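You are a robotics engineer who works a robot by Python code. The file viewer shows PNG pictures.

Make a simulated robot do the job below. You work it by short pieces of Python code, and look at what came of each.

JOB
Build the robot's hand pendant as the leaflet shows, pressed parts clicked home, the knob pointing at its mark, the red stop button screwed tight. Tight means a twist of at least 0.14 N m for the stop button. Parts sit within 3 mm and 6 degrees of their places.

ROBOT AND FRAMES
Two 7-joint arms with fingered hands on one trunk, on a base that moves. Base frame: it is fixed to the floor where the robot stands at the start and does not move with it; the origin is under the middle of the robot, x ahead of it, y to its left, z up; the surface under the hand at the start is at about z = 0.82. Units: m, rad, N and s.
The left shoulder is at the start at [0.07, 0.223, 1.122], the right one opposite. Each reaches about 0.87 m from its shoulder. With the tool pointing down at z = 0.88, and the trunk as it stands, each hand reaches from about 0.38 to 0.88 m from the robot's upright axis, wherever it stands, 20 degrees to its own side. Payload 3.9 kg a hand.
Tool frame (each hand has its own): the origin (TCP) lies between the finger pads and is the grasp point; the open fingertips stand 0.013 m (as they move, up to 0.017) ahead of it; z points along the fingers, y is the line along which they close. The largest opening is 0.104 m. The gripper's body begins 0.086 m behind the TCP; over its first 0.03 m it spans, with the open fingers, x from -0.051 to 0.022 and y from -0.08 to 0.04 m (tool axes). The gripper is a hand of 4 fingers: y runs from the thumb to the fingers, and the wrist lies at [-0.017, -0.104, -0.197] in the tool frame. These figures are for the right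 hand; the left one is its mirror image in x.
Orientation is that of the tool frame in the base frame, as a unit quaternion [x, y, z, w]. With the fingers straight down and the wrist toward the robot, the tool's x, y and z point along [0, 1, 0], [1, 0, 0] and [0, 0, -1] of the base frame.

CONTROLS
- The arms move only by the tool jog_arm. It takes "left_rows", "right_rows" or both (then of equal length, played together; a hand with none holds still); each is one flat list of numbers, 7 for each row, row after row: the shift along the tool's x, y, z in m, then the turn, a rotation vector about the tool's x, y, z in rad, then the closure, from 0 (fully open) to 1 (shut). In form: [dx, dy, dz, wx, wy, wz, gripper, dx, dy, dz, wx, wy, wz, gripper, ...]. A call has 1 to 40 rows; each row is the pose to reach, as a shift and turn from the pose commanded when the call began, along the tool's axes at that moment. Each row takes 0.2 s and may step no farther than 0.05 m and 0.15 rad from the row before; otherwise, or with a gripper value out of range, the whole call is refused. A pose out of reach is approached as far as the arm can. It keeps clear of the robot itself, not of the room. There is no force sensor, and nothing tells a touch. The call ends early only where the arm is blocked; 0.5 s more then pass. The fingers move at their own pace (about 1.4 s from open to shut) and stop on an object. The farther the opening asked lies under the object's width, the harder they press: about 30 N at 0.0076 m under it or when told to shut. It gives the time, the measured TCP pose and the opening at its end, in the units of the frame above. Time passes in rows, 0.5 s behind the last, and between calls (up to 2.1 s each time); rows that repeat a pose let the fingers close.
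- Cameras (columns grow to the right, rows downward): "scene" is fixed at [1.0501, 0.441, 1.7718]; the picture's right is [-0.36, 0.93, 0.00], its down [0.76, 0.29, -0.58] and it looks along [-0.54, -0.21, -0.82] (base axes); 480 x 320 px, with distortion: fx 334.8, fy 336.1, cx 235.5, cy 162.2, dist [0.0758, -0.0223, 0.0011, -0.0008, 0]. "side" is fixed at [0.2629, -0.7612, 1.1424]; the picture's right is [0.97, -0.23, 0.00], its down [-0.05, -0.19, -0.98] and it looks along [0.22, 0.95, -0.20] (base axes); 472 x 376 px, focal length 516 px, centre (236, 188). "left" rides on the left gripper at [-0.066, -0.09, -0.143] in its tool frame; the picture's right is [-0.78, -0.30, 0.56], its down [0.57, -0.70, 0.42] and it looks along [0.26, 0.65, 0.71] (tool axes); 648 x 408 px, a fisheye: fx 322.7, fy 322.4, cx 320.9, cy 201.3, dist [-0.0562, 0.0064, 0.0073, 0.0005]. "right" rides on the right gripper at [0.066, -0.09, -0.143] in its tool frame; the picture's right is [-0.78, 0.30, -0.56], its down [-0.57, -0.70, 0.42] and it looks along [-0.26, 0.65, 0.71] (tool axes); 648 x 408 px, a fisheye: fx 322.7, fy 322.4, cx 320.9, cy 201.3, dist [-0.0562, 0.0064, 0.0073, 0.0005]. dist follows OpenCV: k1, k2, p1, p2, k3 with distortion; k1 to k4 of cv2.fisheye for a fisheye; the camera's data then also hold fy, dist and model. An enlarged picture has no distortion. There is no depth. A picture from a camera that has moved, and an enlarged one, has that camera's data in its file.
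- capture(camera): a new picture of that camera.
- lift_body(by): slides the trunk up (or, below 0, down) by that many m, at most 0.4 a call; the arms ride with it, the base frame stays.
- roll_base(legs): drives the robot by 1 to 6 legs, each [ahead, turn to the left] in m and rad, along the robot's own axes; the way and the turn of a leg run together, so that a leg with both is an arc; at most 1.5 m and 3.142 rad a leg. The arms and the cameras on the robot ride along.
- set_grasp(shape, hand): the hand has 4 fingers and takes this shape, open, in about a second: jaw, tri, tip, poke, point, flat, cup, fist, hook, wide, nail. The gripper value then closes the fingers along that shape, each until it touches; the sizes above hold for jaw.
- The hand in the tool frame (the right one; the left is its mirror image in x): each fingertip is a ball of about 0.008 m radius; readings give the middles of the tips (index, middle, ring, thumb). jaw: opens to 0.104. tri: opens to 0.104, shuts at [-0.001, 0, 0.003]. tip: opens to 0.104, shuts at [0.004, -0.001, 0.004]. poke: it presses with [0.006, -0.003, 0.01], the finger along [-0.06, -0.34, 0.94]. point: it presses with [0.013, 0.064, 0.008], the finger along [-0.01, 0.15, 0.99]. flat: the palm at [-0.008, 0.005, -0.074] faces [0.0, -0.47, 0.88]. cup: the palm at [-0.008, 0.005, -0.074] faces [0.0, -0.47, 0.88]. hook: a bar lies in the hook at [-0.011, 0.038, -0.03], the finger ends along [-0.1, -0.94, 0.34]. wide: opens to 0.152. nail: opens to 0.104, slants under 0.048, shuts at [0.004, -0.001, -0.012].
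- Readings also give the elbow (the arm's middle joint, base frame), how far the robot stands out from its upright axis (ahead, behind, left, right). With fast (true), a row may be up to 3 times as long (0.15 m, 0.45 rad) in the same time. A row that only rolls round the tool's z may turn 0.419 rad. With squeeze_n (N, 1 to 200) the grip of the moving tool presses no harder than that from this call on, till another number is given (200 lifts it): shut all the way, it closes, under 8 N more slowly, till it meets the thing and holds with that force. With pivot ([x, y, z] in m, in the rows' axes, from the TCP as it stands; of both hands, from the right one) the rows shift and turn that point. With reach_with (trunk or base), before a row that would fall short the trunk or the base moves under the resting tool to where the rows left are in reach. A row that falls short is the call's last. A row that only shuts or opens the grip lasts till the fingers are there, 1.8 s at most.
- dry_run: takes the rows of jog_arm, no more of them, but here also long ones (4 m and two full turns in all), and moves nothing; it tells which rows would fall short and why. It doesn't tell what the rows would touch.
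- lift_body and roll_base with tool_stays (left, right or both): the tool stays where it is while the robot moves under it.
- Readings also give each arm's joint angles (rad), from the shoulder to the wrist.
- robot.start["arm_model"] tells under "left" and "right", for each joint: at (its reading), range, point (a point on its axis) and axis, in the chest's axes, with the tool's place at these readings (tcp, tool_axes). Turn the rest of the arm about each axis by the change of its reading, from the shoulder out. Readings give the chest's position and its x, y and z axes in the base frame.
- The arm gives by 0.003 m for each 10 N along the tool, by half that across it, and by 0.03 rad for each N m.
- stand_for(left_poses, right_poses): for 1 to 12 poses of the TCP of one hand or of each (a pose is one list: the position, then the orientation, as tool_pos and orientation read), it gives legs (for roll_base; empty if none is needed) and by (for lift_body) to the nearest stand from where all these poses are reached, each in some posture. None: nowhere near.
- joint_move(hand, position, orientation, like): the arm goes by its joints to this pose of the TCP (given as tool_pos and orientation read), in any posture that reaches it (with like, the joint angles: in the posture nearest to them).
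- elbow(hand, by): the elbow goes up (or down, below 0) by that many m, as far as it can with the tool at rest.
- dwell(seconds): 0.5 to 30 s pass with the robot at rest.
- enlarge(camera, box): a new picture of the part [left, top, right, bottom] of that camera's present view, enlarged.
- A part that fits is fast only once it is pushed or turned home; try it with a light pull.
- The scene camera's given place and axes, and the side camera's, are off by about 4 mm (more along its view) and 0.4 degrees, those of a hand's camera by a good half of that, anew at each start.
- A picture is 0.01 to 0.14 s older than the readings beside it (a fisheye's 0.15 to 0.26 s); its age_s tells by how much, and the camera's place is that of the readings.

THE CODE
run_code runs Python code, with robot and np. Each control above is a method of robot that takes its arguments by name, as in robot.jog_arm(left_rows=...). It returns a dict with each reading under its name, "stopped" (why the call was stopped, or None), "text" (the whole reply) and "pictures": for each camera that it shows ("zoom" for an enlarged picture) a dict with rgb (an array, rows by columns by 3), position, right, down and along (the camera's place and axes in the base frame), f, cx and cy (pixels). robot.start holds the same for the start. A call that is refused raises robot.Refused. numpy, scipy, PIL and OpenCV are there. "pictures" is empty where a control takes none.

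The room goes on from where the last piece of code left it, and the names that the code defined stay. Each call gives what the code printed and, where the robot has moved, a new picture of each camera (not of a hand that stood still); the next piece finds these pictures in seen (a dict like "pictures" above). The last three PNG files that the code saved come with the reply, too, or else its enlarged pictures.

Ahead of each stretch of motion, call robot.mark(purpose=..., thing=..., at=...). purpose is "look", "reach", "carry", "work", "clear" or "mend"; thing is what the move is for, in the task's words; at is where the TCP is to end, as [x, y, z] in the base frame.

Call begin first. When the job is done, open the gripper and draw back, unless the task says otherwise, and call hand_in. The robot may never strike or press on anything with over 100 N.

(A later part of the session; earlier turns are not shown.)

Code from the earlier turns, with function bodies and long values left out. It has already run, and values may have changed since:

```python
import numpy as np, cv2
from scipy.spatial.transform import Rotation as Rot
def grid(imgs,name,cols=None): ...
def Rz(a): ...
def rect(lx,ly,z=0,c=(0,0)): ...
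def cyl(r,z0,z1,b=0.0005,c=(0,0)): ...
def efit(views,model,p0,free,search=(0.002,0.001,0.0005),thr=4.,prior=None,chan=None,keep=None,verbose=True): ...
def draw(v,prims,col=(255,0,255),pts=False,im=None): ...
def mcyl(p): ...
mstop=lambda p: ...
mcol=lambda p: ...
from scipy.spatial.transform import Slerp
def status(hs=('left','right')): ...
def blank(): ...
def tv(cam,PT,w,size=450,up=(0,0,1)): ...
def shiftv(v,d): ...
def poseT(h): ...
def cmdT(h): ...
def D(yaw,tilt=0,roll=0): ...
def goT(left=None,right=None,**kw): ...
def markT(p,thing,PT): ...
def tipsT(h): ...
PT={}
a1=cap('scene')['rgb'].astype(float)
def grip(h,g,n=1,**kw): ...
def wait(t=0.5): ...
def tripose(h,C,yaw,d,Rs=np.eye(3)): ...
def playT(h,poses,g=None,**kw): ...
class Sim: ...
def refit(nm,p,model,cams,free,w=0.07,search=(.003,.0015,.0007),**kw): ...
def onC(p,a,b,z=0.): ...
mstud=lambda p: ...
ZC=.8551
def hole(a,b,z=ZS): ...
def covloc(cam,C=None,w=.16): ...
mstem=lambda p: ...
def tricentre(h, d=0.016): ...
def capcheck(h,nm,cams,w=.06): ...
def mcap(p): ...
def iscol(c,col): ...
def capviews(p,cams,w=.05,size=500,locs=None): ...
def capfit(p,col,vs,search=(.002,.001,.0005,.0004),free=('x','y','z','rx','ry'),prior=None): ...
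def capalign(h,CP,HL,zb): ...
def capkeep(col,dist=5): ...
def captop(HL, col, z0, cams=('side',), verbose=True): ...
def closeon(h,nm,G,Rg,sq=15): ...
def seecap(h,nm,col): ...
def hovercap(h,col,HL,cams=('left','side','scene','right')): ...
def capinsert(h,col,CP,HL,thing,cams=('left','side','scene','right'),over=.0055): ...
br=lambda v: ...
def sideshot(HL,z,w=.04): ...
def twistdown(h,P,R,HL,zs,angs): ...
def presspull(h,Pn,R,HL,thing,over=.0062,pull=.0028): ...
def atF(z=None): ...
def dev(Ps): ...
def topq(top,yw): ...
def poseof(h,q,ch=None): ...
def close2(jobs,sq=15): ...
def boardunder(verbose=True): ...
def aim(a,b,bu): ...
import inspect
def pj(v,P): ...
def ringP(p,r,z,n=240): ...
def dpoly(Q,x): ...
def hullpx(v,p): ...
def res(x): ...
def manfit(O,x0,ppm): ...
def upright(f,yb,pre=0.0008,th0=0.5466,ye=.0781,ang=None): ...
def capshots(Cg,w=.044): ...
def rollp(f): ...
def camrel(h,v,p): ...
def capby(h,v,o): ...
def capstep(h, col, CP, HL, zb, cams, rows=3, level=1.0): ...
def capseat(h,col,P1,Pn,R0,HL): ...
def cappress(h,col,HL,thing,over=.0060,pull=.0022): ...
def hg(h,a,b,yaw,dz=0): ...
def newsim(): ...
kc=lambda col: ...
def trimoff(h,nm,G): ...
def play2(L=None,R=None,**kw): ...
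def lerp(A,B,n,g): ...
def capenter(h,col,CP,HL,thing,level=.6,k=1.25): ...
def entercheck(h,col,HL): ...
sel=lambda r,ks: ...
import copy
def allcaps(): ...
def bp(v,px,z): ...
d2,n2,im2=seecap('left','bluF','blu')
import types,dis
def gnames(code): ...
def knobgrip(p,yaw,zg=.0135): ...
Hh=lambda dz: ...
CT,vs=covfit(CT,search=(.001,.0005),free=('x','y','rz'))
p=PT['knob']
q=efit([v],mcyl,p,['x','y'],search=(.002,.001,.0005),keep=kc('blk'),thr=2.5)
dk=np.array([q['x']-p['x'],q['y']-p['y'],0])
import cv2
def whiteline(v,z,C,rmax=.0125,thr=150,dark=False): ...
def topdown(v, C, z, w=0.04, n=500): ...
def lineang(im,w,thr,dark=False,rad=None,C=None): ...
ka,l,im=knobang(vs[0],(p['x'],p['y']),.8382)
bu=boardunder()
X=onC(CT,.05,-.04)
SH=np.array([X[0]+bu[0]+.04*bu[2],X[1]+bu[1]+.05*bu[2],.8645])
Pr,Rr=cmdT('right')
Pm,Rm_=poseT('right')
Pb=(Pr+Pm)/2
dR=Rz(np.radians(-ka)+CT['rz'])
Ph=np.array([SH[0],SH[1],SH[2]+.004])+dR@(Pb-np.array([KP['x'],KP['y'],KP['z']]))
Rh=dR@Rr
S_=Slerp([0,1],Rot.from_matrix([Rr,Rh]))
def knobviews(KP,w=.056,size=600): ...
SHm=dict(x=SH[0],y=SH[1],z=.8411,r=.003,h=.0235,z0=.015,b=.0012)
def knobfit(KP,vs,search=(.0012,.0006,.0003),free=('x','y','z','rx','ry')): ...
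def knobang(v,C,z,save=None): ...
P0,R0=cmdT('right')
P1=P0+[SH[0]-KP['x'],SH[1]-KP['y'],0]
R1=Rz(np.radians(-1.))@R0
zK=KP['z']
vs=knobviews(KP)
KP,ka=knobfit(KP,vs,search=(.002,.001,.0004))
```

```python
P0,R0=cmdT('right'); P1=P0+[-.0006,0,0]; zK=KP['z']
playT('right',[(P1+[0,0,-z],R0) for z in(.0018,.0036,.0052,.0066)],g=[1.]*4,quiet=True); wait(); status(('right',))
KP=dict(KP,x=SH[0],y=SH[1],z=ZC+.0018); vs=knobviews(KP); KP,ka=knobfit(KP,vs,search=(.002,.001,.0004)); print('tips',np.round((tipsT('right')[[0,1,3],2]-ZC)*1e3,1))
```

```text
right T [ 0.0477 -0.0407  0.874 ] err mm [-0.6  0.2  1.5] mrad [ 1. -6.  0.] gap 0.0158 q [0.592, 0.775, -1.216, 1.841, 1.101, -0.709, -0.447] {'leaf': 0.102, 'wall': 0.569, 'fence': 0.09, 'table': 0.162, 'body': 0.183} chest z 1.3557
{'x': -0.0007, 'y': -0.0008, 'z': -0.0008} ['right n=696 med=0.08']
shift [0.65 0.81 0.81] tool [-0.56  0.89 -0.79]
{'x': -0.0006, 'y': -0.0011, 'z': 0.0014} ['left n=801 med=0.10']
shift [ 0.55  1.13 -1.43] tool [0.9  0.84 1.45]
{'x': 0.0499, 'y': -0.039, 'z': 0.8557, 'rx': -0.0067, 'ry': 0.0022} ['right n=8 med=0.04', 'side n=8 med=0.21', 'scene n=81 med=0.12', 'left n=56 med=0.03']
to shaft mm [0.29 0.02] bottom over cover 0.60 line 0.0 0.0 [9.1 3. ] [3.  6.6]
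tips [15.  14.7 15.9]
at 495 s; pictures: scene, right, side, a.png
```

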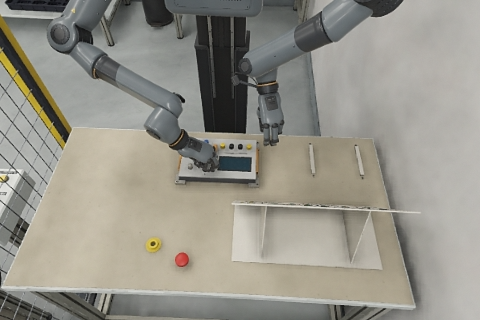

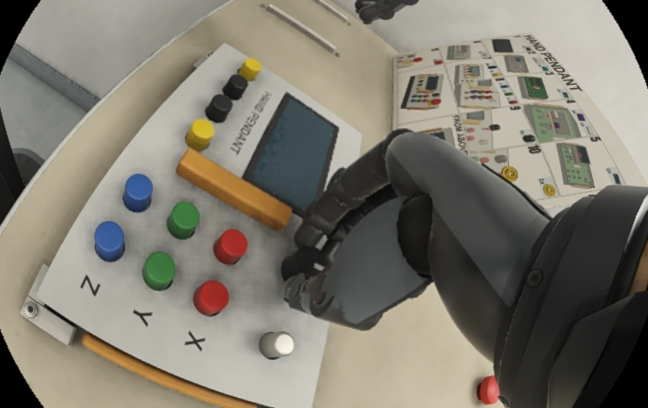

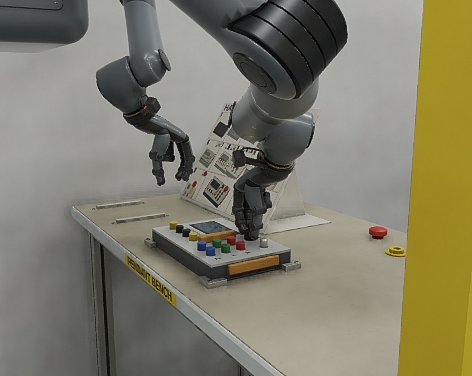

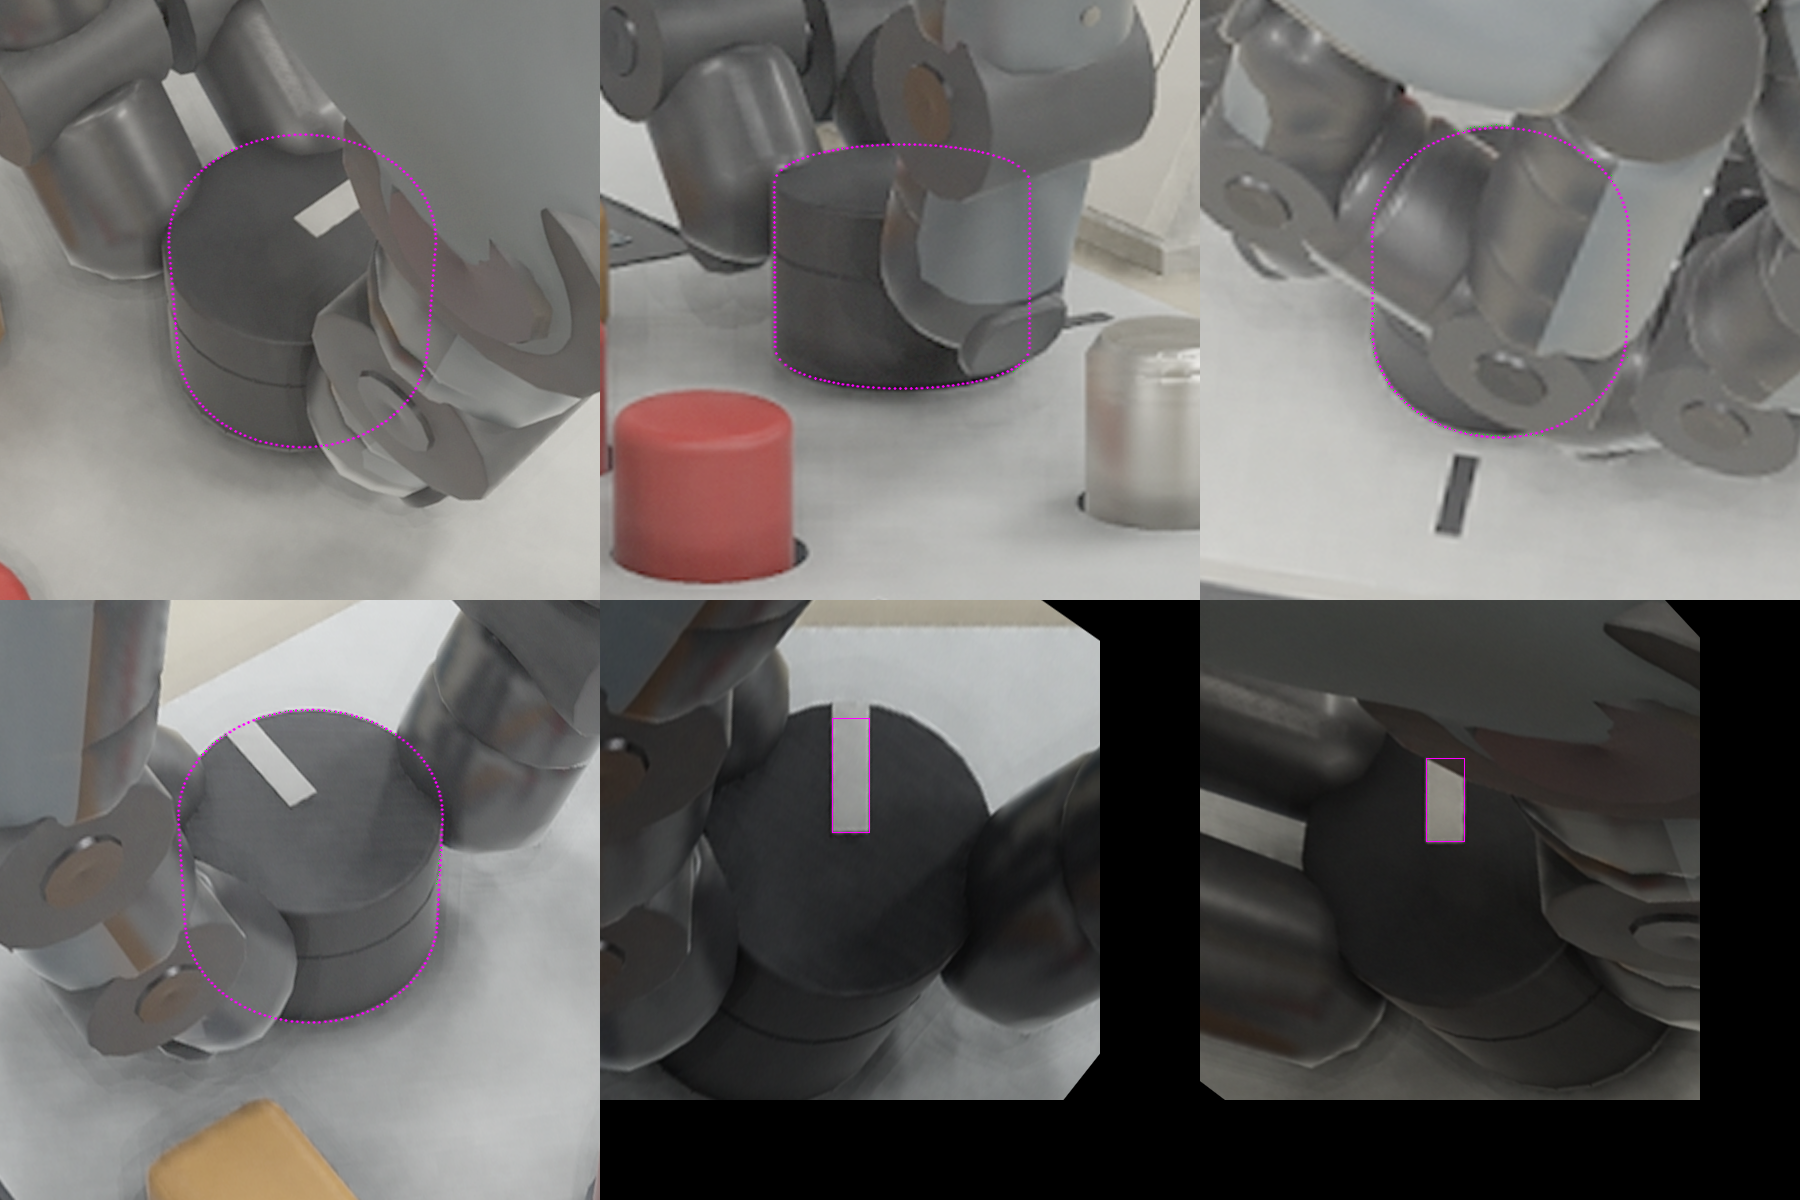

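```python
CK=np.array([SH[0]-.006,SH[1]-.01,ZC+.008])
def kshot(): return tv('side',CK,.05,600)
def vshift(a,b,box):
    x0,y0,x1,y1=box; A_=a['rgb'].astype(np.float32).mean(2); B_=b['rgb'].astype(np.float32).mean(2)
    T_=A_[y0:y1,x0:x1]; r=cv2.matchTemplate(B_[max(0,y0-30):y1+30,max(0,x0-20):x1+20],T_,cv2.TM_CCOEFF_NORMED); j,i=np.unravel_index(r.argmax(),r.shape)
    return np.round([(i-min(20,x0))/12.,-(j-min(30,y0))/12.],2)
k0=kshot(); P0,R0=cmdT('right')
markT('work','knob',P0+[0,0,-.001])
playT('right',[(P0+[0,0,-z],R0) for z in(.002,.0045,.0065,.0065)],g=[1.]*4); k1=kshot(); z1=poseT('right')[0][2]
playT('right',[(P0+[0,0,z],R0) for z in(-.003,0,.0014,.0024)],g=[1.]*4); k2=kshot()
km=dict(KP,z=ZC,rx=0,ry=0)
grid([draw(k,mcyl(km),im=br(k)) for k in(k0,k1,k2)],'a.png',3)
```

```text
right T [ 0.0481 -0.0402  0.8728] err mm [-0.2  0.7  6.8] mrad [  2. -14.   0.] gap 0.0168 q [0.59, 0.77, -1.218, 1.834, 1.096, -0.702, -0.45] {'leaf': 0.101, 'wall': 0.568, 'fence': 0.091, 'table': 0.16, 'body': 0.182} chest z 1.3558
right T [ 0.0479 -0.0396  0.8746] err mm [-0.4  1.3 -0.3] mrad [-1. -8.  2.] gap 0.0164 q [0.588, 0.778, -1.215, 1.85, 1.094, -0.71, -0.44] {'leaf': 0.103, 'wall': 0.568, 'fence': 0.089, 'table': 0.162, 'body': 0.181} chest z 1.3557
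at 497 s; pictures: scene, side, a.png
```

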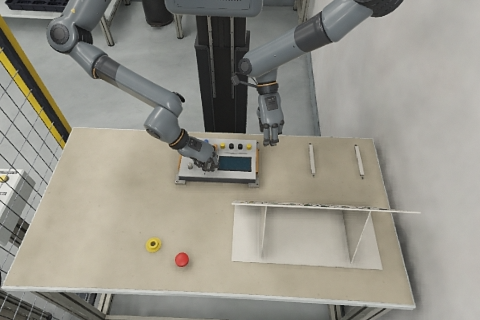

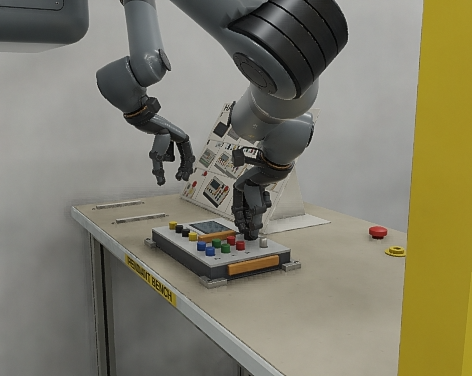

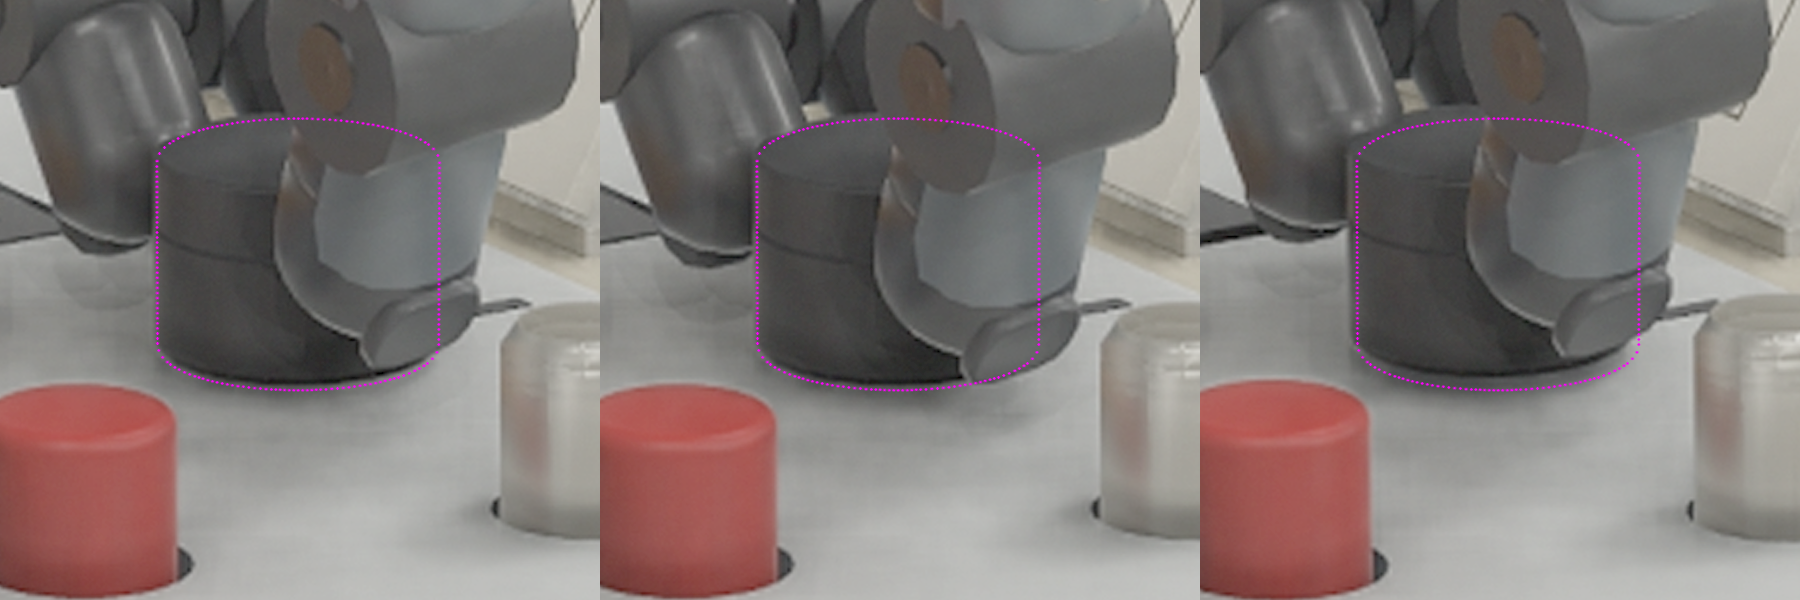

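```python
playT('right',[(P0+[.0003,0,z],R0) for z in(.003,.0035)],g=[1.]*2); k3=kshot()
for nm,box in(('knob seam',(175,225,265,275)),('knob bottom',(170,345,330,400)),('red',(10,370,170,450)),('stud',(505,295,570,360)),('finger',(290,10,370,120))):
    print(nm,[vshift(k0,k,box).tolist() for k in(k1,k2,k3)])
grid([draw(k,mcyl(km),im=br(k)) for k in(k0,k2,k3)],'a.png',3)
```

```text
right T [ 0.048  -0.0391  0.8749] err mm [-0.6  1.8 -1.1] mrad [-0. -4.  2.] gap 0.0163 q [0.59, 0.777, -1.215, 1.85, 1.094, -0.712, -0.438] {'leaf': 0.103, 'wall': 0.568, 'fence': 0.089, 'table': 0.163, 'body': 0.181} chest z 1.3557
knob seam [[-0.08, 0.0], [-0.42, 0.58], [-0.5, 0.67]]
knob bottom [[0.0, 0.0], [-0.42, 0.58], [-0.58, 0.67]]
red [[0.0, 0.0], [-0.5, 0.33], [-0.75, 0.42]]
stud [[0.0, 0.0], [-1.0, -0.17], [-1.33, -0.25]]
finger [[0.0, -1.67], [-0.5, 0.83], [-0.42, 0.83]]
at 498 s; pictures: scene, side, a.png
```

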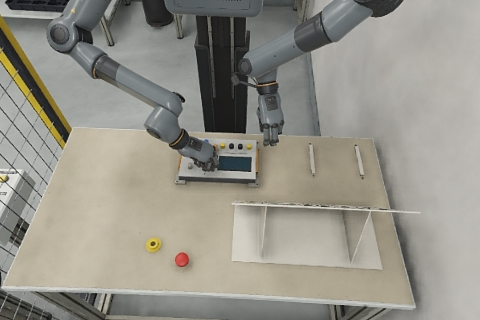

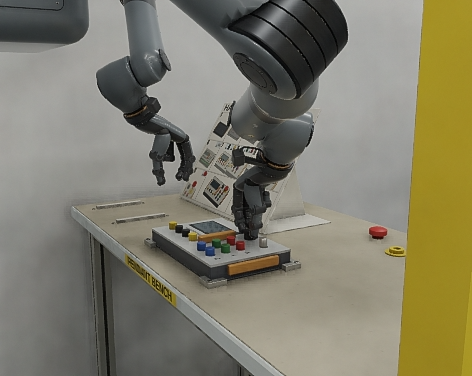

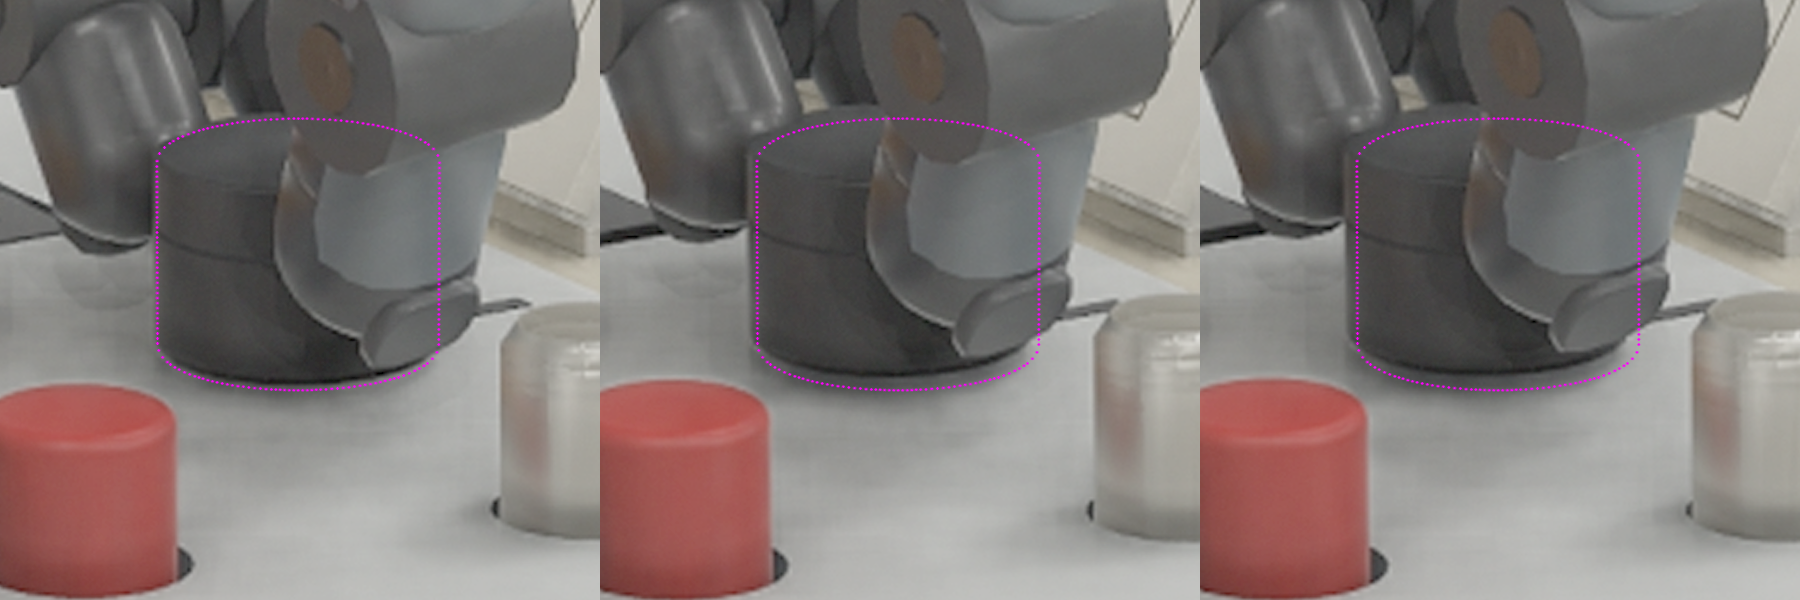

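```python
ims=[]
PT['collar']=refit('collar',dict(PT['collar'],z=.8212),mcol,('scene','side'),['x','y'],w=.08)
PT['stop']=refit('stop',dict(PT['stop'],z=.8212),mstop,('scene','side'),['x','y','z0','z1'],w=.08)
grid(ims,'a.png',4); print(PT['collar'],PT['stop'])
def colgrip(p,yaw,zg=.0114): return tripose('right',np.array([p['x'],p['y'],p['z']+zg]),yaw,.029)
def stopgrip(p,yaw,zg=.0135): return tripose('right',np.array([p['x'],p['y'],p['z']+zg]),yaw,.0385)
Pr,Rr=cmdT('right'); Xs=onC(CT,.046,-.09)
for yc in(25,35,45):
    s=Sim(); G,Rg=colgrip(PT['collar'],yc); print('collar',yc)
    r=s.jog('right',[(Pr+[0,0,.04],Rr),(np.array([.17,-.1,.92]),D(55,-1)),(G+[-.02,.005,.055],Rg),(G+[0,0,.02],Rg),(G,Rg)],True)
Gc,Rc=colgrip(dict(x=Xs[0],y=Xs[1],z=ZC),35)
r=s.jog('right',[(G+[0,0,.07],Rg),(Gc+[0,0,.04],Rc),(Gc,Rc)],True); sC=s
for by in(0,-.05,-.1,-.15):
  for ys in(15,35,55):
    s=copy.deepcopy(sC); s.jog('right',[(Gc+[0,0,.05],Rc),(np.array([.2,-.09,.93-by]),D(ys,-1))],False)
    if by: s.lift(by,False)
    G,Rg=stopgrip(PT['stop'],ys); print(by,ys,end=' ')
    r=s.jog('right',[(G+[-.02,0,.055],Rg),(G+[0,0,.025],Rg),(G,Rg)],True)
```

```text
collar {'x': 0.3002, 'y': -0.1684} ['scene n=267 med=0.22', 'side n=196 med=0.09']
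stop {'x': 0.3449, 'y': -0.0771, 'z0': 0.0085, 'z1': 0.02} ['scene n=102 med=0.04', 'side n=85 med=0.10']
{'x': np.float64(0.30017910476549414), 'y': np.float64(-0.16835942114774122), 'z': 0.8212, 'R': np.float64(0.021967004444694595), 'h0': np.float64(0.002948951041861632), 'r': np.float64(0.013954358422196392), 'ri': np.float64(0.007445123341994277), 'h': np.float64(0.010239722999883778), 'rz': np.float64(0.0)} {'x': np.float64(0.34486283775417576), 'y': np.float64(-0.07714542601181935), 'z': 0.8212, 'r': np.float64(0.018764219966418735), 'z0': np.float64(0.008519609953384178), 'z1': np.float64(0.019961956746088045), 'rz': np.float64(0.0)}
collar 25
jog right q=[0.72, 0.44, -0.98, 0.94, 0.78, -0.53, 0.22] elb=[-0.1  -0.32  1.17] {'l.lim': 0.19}
collar 35
jog right q=[0.78, 0.45, -1.02, 0.89, 1.12, -0.52, -0.17] elb=[-0.09 -0.32  1.18] {'l.lim': 0.19}
collar 45
jog right q=[0.84, 0.41, -0.99, 0.76, 1.43, -0.59, -0.62] elb=[-0.07 -0.31  1.19] {'l.lim': 0.19}
jog right q=[0.16, 0.75, -1.04, 1.96, 0.12, -0.8, 0.65] elb=[-0.26 -0.42  1.13] {'l.lim': 0.19, 'r.fence': 0.068}
0 15 jog right q=[1.14, 0.04, -2.09, 0.36, 1.54, -0.25, 0.73] elb=[-0.06 -0.19  1.22] {'l.lim': 0.19, 'err': np.float64(-0.005243033792252125)}
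0 35 jog right q=[1.06, 0.11, -1.35, 0.37, 1.58, -0.4, -0.3] elb=[-0.05 -0.2   1.22] {'l.lim': 0.19, 'err': np.float64(-0.016468751158829908)}
0 55 jog right q=[0.97, 0.19, -1.06, 0.54, 1.58, -0.63, -0.83] elb=[-0.06 -0.23  1.21] {'l.lim': 0.19, 'err': np.float64(-0.058703236165505046)}
-0.05 15 jog right q=[0.9, 0.18, -0.96, 0.7, 0.54, -0.64, 0.56] elb=[-0.07 -0.24  1.14] {'l.lim': 0.19}
-0.05 35 jog right q=[1.0, 0.2, -1.01, 0.59, 1.13, -0.58, -0.15] elb=[-0.05 -0.23  1.17] {'l.lim': 0.19}
-0.05 55 jog right q=[1.06, 0.21, -1.02, 0.52, 1.58, -0.7, -0.8] elb=[-0.04 -0.23  1.18] {'l.lim': 0.19, 'err': np.float64(-0.022278411868078853)}
-0.1 15 jog right q=[0.88, 0.28, -0.92, 0.94, 0.53, -0.8, 0.59] elb=[-0.07 -0.27  1.09] {'l.lim': 0.19}
-0.1 35 jog right q=[0.96, 0.34, -0.97, 0.89, 0.98, -0.71, 0.03] elb=[-0.05 -0.28  1.12] {'l.lim': 0.19}
-0.1 55 jog right q=[1.13, 0.22, -0.93, 0.5, 1.51, -0.8, -0.78] elb=[-0.03 -0.23  1.15] {'l.lim': 0.19}
-0.15 15 jog right q=[0.9, 0.35, -0.89, 1.1, 0.55, -0.92, 0.6] elb=[-0.06 -0.29  1.05] {'l.lim': 0.19}
-0.15 35 jog right q=[0.96, 0.42, -0.93, 1.06, 0.94, -0.82, 0.1] elb=[-0.05 -0.3   1.07] {'l.lim': 0.19}
-0.15 55 jog right q=[1.08, 0.38, -0.93, 0.84, 1.4, -0.87, -0.54] elb=[-0.03 -0.28  1.1 ] {'l.lim': 0.19}
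at 498 s; pictures: a.png
```

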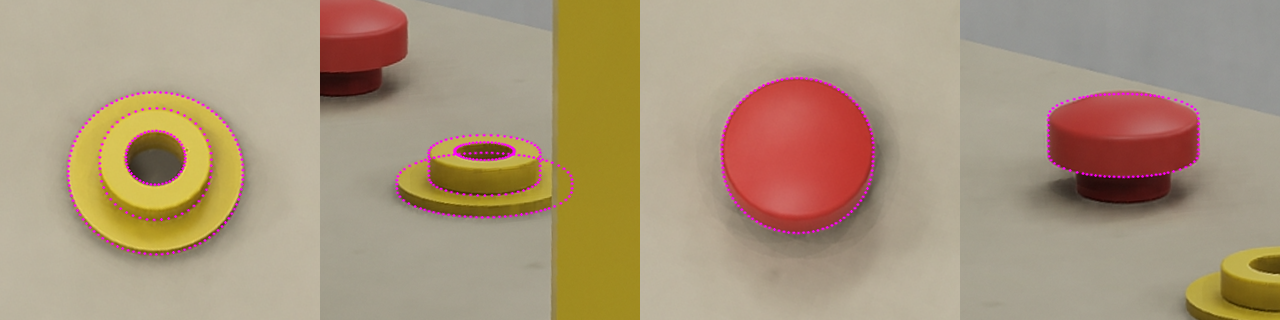

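```python
GC=colgrip(PT['collar'],28,zg=.0130); G,Rg=GC
Pk=P0+[.0003,-.0003,.0006]
markT('clear','knob',Pk+[0,0,.035])
A=(Pk+[.002,-.001,.036],R0)
play2(None,[(Pk,R0,1.),(Pk,R0,.74),(Pk+[0,0,.001],R0,.74),(Pk+[0,0,.010],R0,.74),(*A,.7)],quiet=True)
markT('reach','yellow collar',G)
goT(right=[(np.array([.17,-.1,.92]),D(55,-1),.6,.035),(G+[-.02,.005,.055],Rg,.6,.035),(G+[0,0,.02],Rg,.6,.016),(G+[0,0,.005],Rg,.6,.008),(G,Rg,.6,.003)]); wait()
KP=dict(KP,z=ZC+.0004); vs=[tv(c,(KP['x'],KP['y'],ZC+.008),.056,600) for c in('side','scene','left')]; vs[2]=shiftv(vs[2],covloc('left',onC(CT,.02,0)))
q=efit(vs,mcyl,dict(KP,rx=0,ry=0),['x','y','z'],search=(.0012,.0006,.0003),keep=kc('blk'),thr=2.5); print('knob bottom over cover %.2f'%((q['z']-ZC)*1e3))
a1,l,im1=knobang(vs[1],(q['x'],q['y']),q['z']+.017); a2,l,im2=knobang(vs[2],(q['x'],q['y']),q['z']+.017); print(a1,a2)
grid([draw(v,mcyl(q),im=br(v)) for v in vs]+[im1,im2],'b.png',3)
p=PT['collar']; vs=[tv(c,(p['x'],p['y'],.828),.08,600) for c in('right','side')]
q=efit(vs[:1],mcol,p,['x','y'],search=(.002,.001,.0005),keep=kc('yel'),thr=2.5); dk=np.array([q['x']-p['x'],q['y']-p['y'],0]); print(np.round(dk*1e3,1))
grid([draw(vs[0],mcol(q),im=br(vs[0])),draw(vs[1],mcol(p),im=br(vs[1]))],'a.png',2)
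print(np.round((tipsT('right')-[p['x'],p['y'],p['z']])*1e3,1)[[0,1,3]].tolist())
```

```text
right T [ 0.298  -0.1652  0.8402] err mm [-0.8  2.5  2.5] mrad [-2. -8.  2.] gap 0.0397 q [0.735, 0.433, -0.976, 0.927, 0.864, -0.529, 0.094] {'leaf': 0.198, 'wall': 0.708, 'fence': 0.182, 'table': 0.125, 'body': 0.134} chest z 1.3552
Traceback (most recent call last):
  File "code284", line 8, in <module>
    KP=dict(KP,z=ZC+.0004); vs=[tv(c,(KP['x'],KP['y'],ZC+.008),.056,600) for c in('side','scene','left')]; vs[2]=shiftv(vs[2],covloc('left',onC(CT,.02,0)))
                                                                                                                              ~~~~~~^^^^^^^^^^^^^^^^^^^^^^
  File "code163", line 2, in covloc
    def covloc(cam,C=None,w=.16): return camloc(cam,onC(CT,-.03,.0) if C is None else C,w,mcov(CT))[0]
                                                                                          ~~~~^^^^
  File "code16", line 24, in mcov
    pr+=[box(p['gx'],p['gy'],0,p['gh'],.0015,(p['ga'],p['gb']))]
         ~~~^^^^^^^^^^^^^^^^^^^^^^^^^^^^^^^^^^^^^^^^^^^^^^^^^^^
TypeError: 'tuple' object is not callable
at 504 s; pictures: scene, right, side, 2307_zoom.png, 2309_zoom.png, 2311_zoom.png
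```

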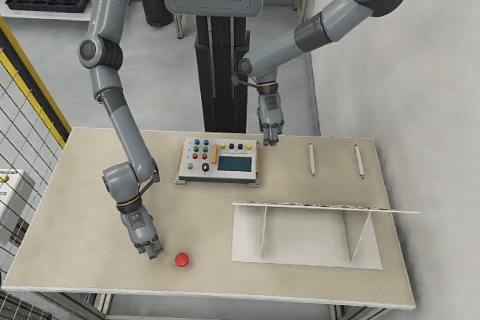

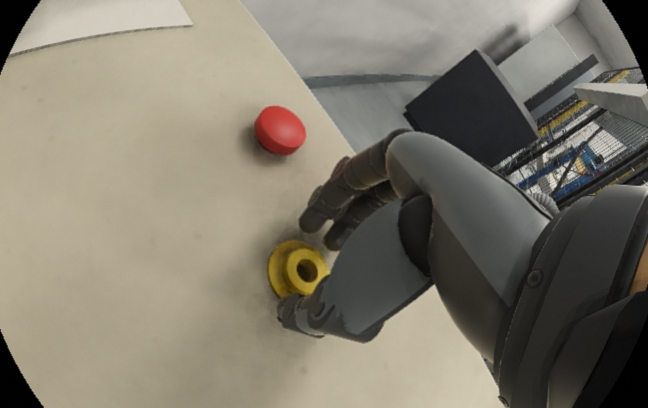

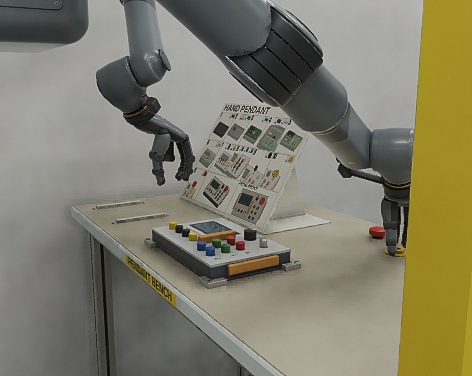

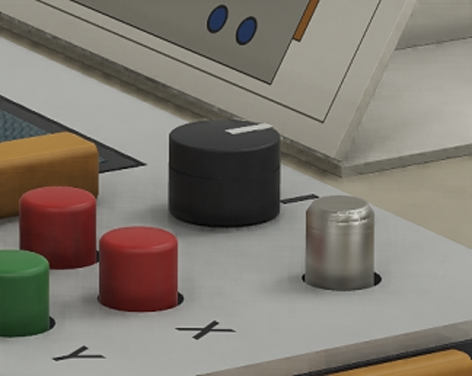

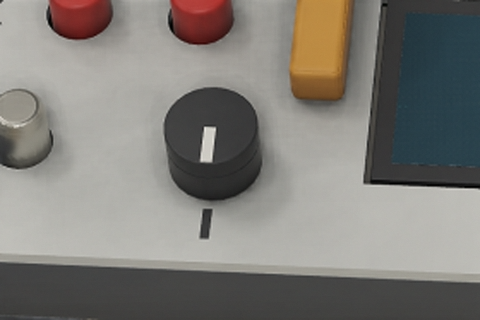

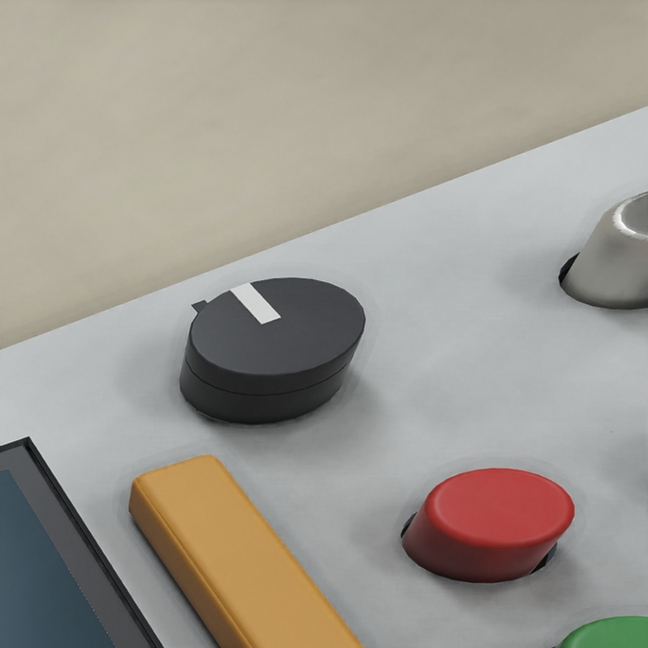

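```python
import gc
fs=[o for o in gc.get_objects() if isinstance(o,types.FunctionType) and o.__name__=='box' and o.__globals__ is globals()]; print(fs)
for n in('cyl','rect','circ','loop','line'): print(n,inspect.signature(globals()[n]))
c_=cyl(.01,0,.02,.001); print({k:(v if k!='V' else (v.shape,np.round(v[::max(1,len(v)//8)],4).tolist())) for k,v in c_.items()})
print(rect(.01,.02,.003)); print({k:v for k,v in CT.items()})
import linecache
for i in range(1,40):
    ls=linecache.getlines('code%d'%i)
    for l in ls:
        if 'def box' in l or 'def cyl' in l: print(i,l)
dis.dis(cyl)
blank()
```

```text
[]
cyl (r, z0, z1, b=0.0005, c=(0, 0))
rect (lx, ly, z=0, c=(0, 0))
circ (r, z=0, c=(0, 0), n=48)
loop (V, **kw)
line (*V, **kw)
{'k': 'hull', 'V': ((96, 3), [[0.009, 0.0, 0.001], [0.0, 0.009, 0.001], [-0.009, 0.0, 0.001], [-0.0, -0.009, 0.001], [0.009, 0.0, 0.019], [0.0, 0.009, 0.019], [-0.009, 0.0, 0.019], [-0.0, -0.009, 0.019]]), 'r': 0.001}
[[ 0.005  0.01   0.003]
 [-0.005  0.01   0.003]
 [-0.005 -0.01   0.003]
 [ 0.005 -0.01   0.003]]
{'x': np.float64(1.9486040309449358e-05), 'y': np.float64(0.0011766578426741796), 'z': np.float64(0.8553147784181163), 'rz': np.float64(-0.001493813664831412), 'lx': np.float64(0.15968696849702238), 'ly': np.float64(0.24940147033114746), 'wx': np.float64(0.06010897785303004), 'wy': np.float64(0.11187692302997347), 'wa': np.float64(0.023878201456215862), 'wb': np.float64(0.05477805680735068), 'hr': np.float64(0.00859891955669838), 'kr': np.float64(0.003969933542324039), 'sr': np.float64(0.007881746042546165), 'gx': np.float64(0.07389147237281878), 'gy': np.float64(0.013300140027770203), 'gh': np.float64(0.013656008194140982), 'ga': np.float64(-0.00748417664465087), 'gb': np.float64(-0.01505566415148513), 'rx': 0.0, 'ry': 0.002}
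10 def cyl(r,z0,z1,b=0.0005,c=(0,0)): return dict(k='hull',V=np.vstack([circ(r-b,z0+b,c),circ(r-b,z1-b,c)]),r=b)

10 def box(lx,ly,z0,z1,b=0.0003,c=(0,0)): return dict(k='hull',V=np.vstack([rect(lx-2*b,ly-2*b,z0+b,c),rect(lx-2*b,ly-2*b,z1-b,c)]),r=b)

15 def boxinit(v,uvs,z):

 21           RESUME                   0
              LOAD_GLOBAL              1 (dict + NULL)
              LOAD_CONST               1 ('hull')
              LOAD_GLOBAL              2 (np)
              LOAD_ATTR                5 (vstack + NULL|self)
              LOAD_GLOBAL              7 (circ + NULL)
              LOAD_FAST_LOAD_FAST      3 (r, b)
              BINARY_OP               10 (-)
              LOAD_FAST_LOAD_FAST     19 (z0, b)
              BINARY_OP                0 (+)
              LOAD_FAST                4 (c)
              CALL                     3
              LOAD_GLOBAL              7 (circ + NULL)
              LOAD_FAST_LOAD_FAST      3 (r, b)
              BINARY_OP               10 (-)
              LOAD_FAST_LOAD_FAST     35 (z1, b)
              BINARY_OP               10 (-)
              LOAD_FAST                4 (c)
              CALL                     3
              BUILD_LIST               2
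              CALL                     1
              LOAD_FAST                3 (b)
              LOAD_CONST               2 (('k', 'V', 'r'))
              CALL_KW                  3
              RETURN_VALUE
at 504 s; pictures: a.png
```

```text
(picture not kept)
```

```python
def box(lx,ly,z0,z1,b=0.0003,c=(0,0)): return dict(k='hull',V=np.vstack([rect(lx-2*b,ly-2*b,z0+b,c),rect(lx-2*b,ly-2*b,z1-b,c)]),r=b)
import re
names=set()
for i in range(1,300):
    for l in linecache.getlines('code%d'%i):
        m=re.match(r'def (\w+)\(',l)
        if m: names.add(m.group(1))
print([n for n in names if not callable(globals().get(n))])
KP=dict(KP,z=ZC+.0004); vs=[tv(c,(KP['x'],KP['y'],ZC+.008),.056,600) for c in('side','scene','left')]; vs[2]=shiftv(vs[2],covloc('left',onC(CT,.02,0)))
q=efit(vs,mcyl,dict(KP,rx=0,ry=0),['x','y','z'],search=(.0012,.0006,.0003),keep=kc('blk'),thr=2.5); print('knob bottom over cover %.2f'%((q['z']-ZC)*1e3))
a1,l,im1=knobang(vs[1],(q['x'],q['y']),q['z']+.017); a2,l,im2=knobang(vs[2],(q['x'],q['y']),q['z']+.017); print(a1,a2)
grid([draw(v,mcyl(q),im=br(v)) for v in vs]+[im1,im2],'b.png',3)
p=PT['collar']; vs=[tv(c,(p['x'],p['y'],.828),.08,600) for c in('right','side')]
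q=efit(vs[:1],mcol,p,['x','y'],search=(.002,.001,.0005),keep=kc('yel'),thr=2.5); dk=np.array([q['x']-p['x'],q['y']-p['y'],0]); print(np.round(dk*1e3,1))
grid([draw(vs[0],mcol(q),im=br(vs[0])),draw(vs[1],mcol(p),im=br(vs[1]))],'a.png',2)
print(np.round((tipsT('right')-[p['x'],p['y'],p['z']])*1e3,1)[[0,1,3]].tolist()); status(('right',))
```

```text
['f']
{'x': -0.001, 'y': -0.0014, 'z': 0.0015} ['left n=859 med=0.07']
shift [ 1.    1.36 -1.52] tool [0.99 1.33 1.55]
{'x': 0.0491, 'y': -0.039, 'z': 0.8556} ['side n=143 med=0.05', 'scene n=222 med=0.05', 'left n=65 med=0.18']
knob bottom over cover 0.47
3.508354649267438e-15 3.508354649267438e-15
{'x': 0.3012, 'y': -0.169} ['right n=156 med=0.07']
[ 1.  -0.6  0. ]
[[18.3, 24.5, 16.5], [27.5, 6.8, 15.3], [-27.3, -10.7, 15.5]]
right T [ 0.298  -0.165   0.8403] err mm [-0.7  2.7  2.6] mrad [-3. -7.  4.] gap 0.0397 q [0.735, 0.431, -0.976, 0.927, 0.864, -0.529, 0.094] {'leaf': 0.197, 'wall': 0.706, 'fence': 0.183, 'table': 0.125, 'body': 0.133} chest z 1.3552
at 504 s; pictures: b.png, a.png
```

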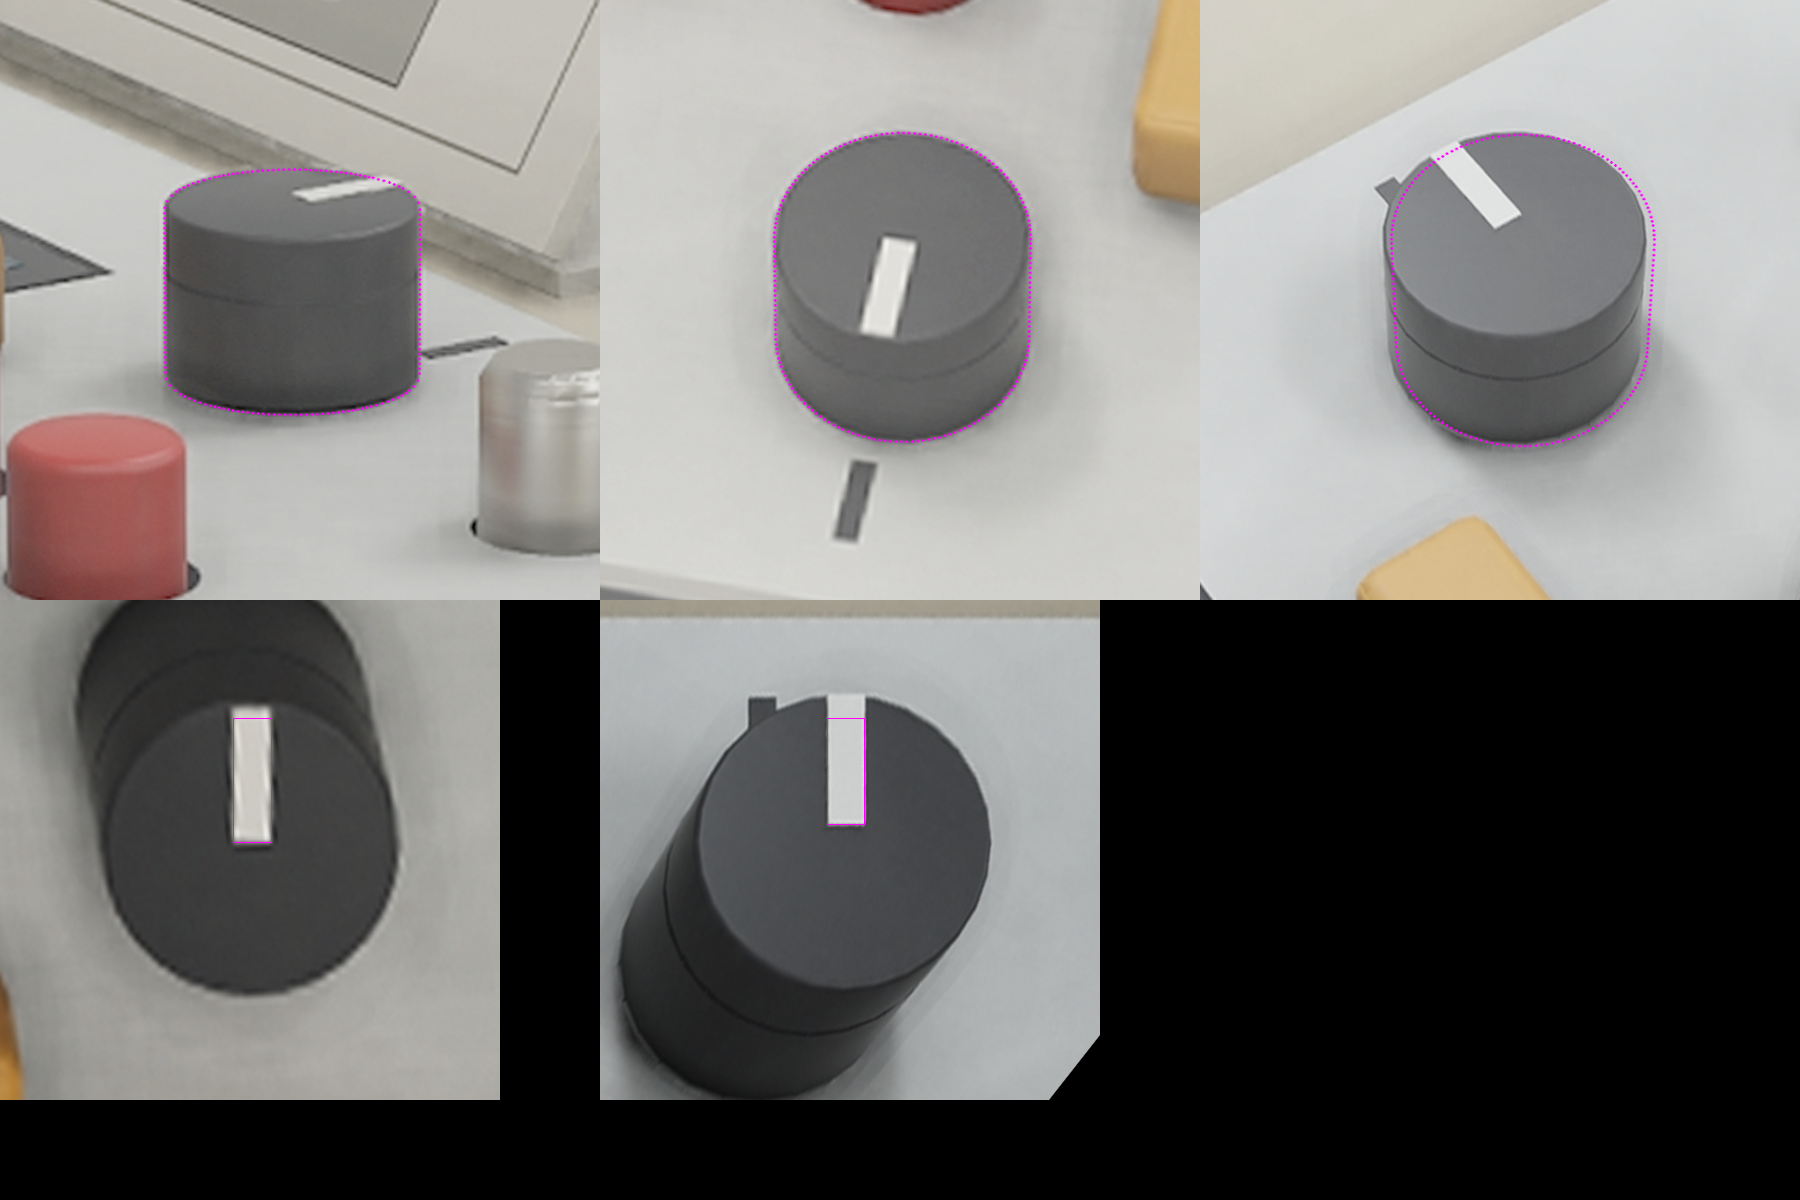

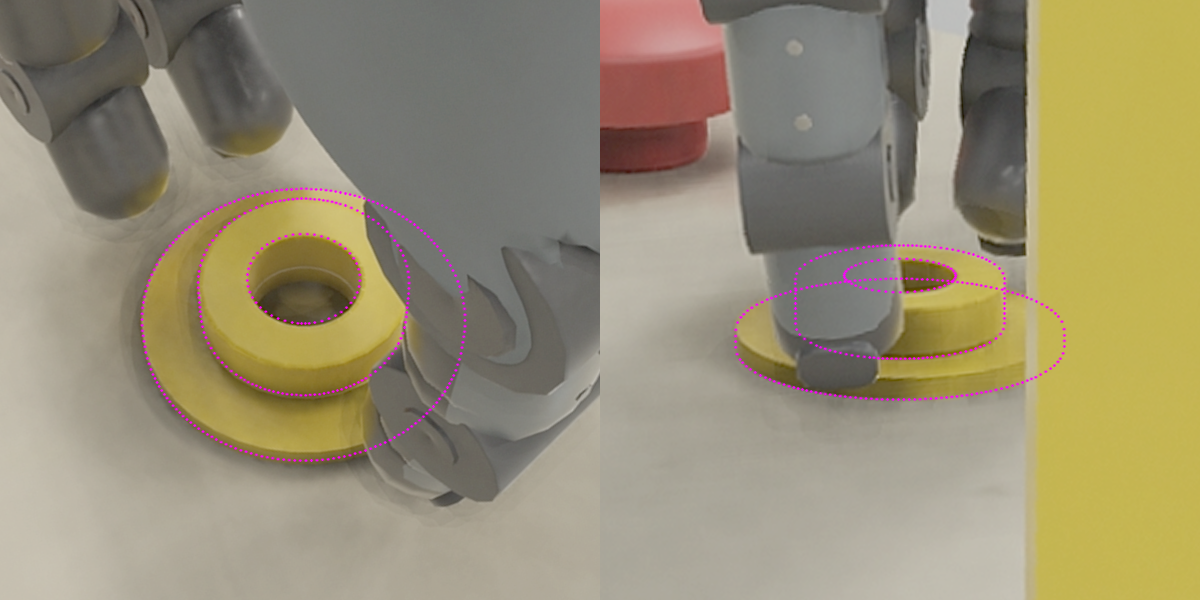

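```python
Pr,Rr=cmdT('right'); Pr2=Pr+[.0014,-.0028,-.0034]
play2(None,[(Pr+[.001,-.002,-.001],Rr,.62),(Pr2,Rr,.66)],quiet=True)
print(np.round((tipsT('right')-[p['x'],p['y'],p['z']])*1e3,1)[[0,1,3]].tolist())
grip('right',1.0,squeeze_n=10); wait(); status(('right',))
print(np.round((tipsT('right')-[p['x'],p['y'],p['z']])*1e3,1)[[0,1,3]].tolist())
vs=[tv(c,(p['x'],p['y'],.828),.07,600) for c in('right','side','scene')]
q=efit(vs[:2],mcol,p,['x','y'],search=(.002,.001,.0005),keep=kc('yel'),thr=2.5)
grid([draw(v,mcol(q),im=br(v)) for v in vs],'a.png',3)
```

```text
[[16.8, 20.6, 11.0], [26.6, 1.9, 11.8], [-23.0, -11.7, 11.2]]
right gap 0.0207 [[8.5, 18.4, 3.2], [-10.9, 14.8, 3.9], [-29.7, -7.2, -54.1], [0.1, -19.6, 2.4]]
right T [ 0.2989 -0.1686  0.8366] err mm [-1.3  2.   2.3] mrad [-3. -7.  6.] gap 0.0205 q [0.742, 0.426, -0.979, 0.902, 0.888, -0.52, 0.07] {'leaf': 0.2, 'wall': 0.71, 'fence': 0.185, 'table': 0.123, 'body': 0.133} chest z 1.3552
[[11.0, 16.0, 12.5], [16.2, -2.0, 12.9], [-17.3, -9.5, 12.2]]
{'x': 0.3004, 'y': -0.1676} ['right n=64 med=0.33', 'side n=126 med=0.05']
at 506 s; pictures: scene, right, side, a.png
```

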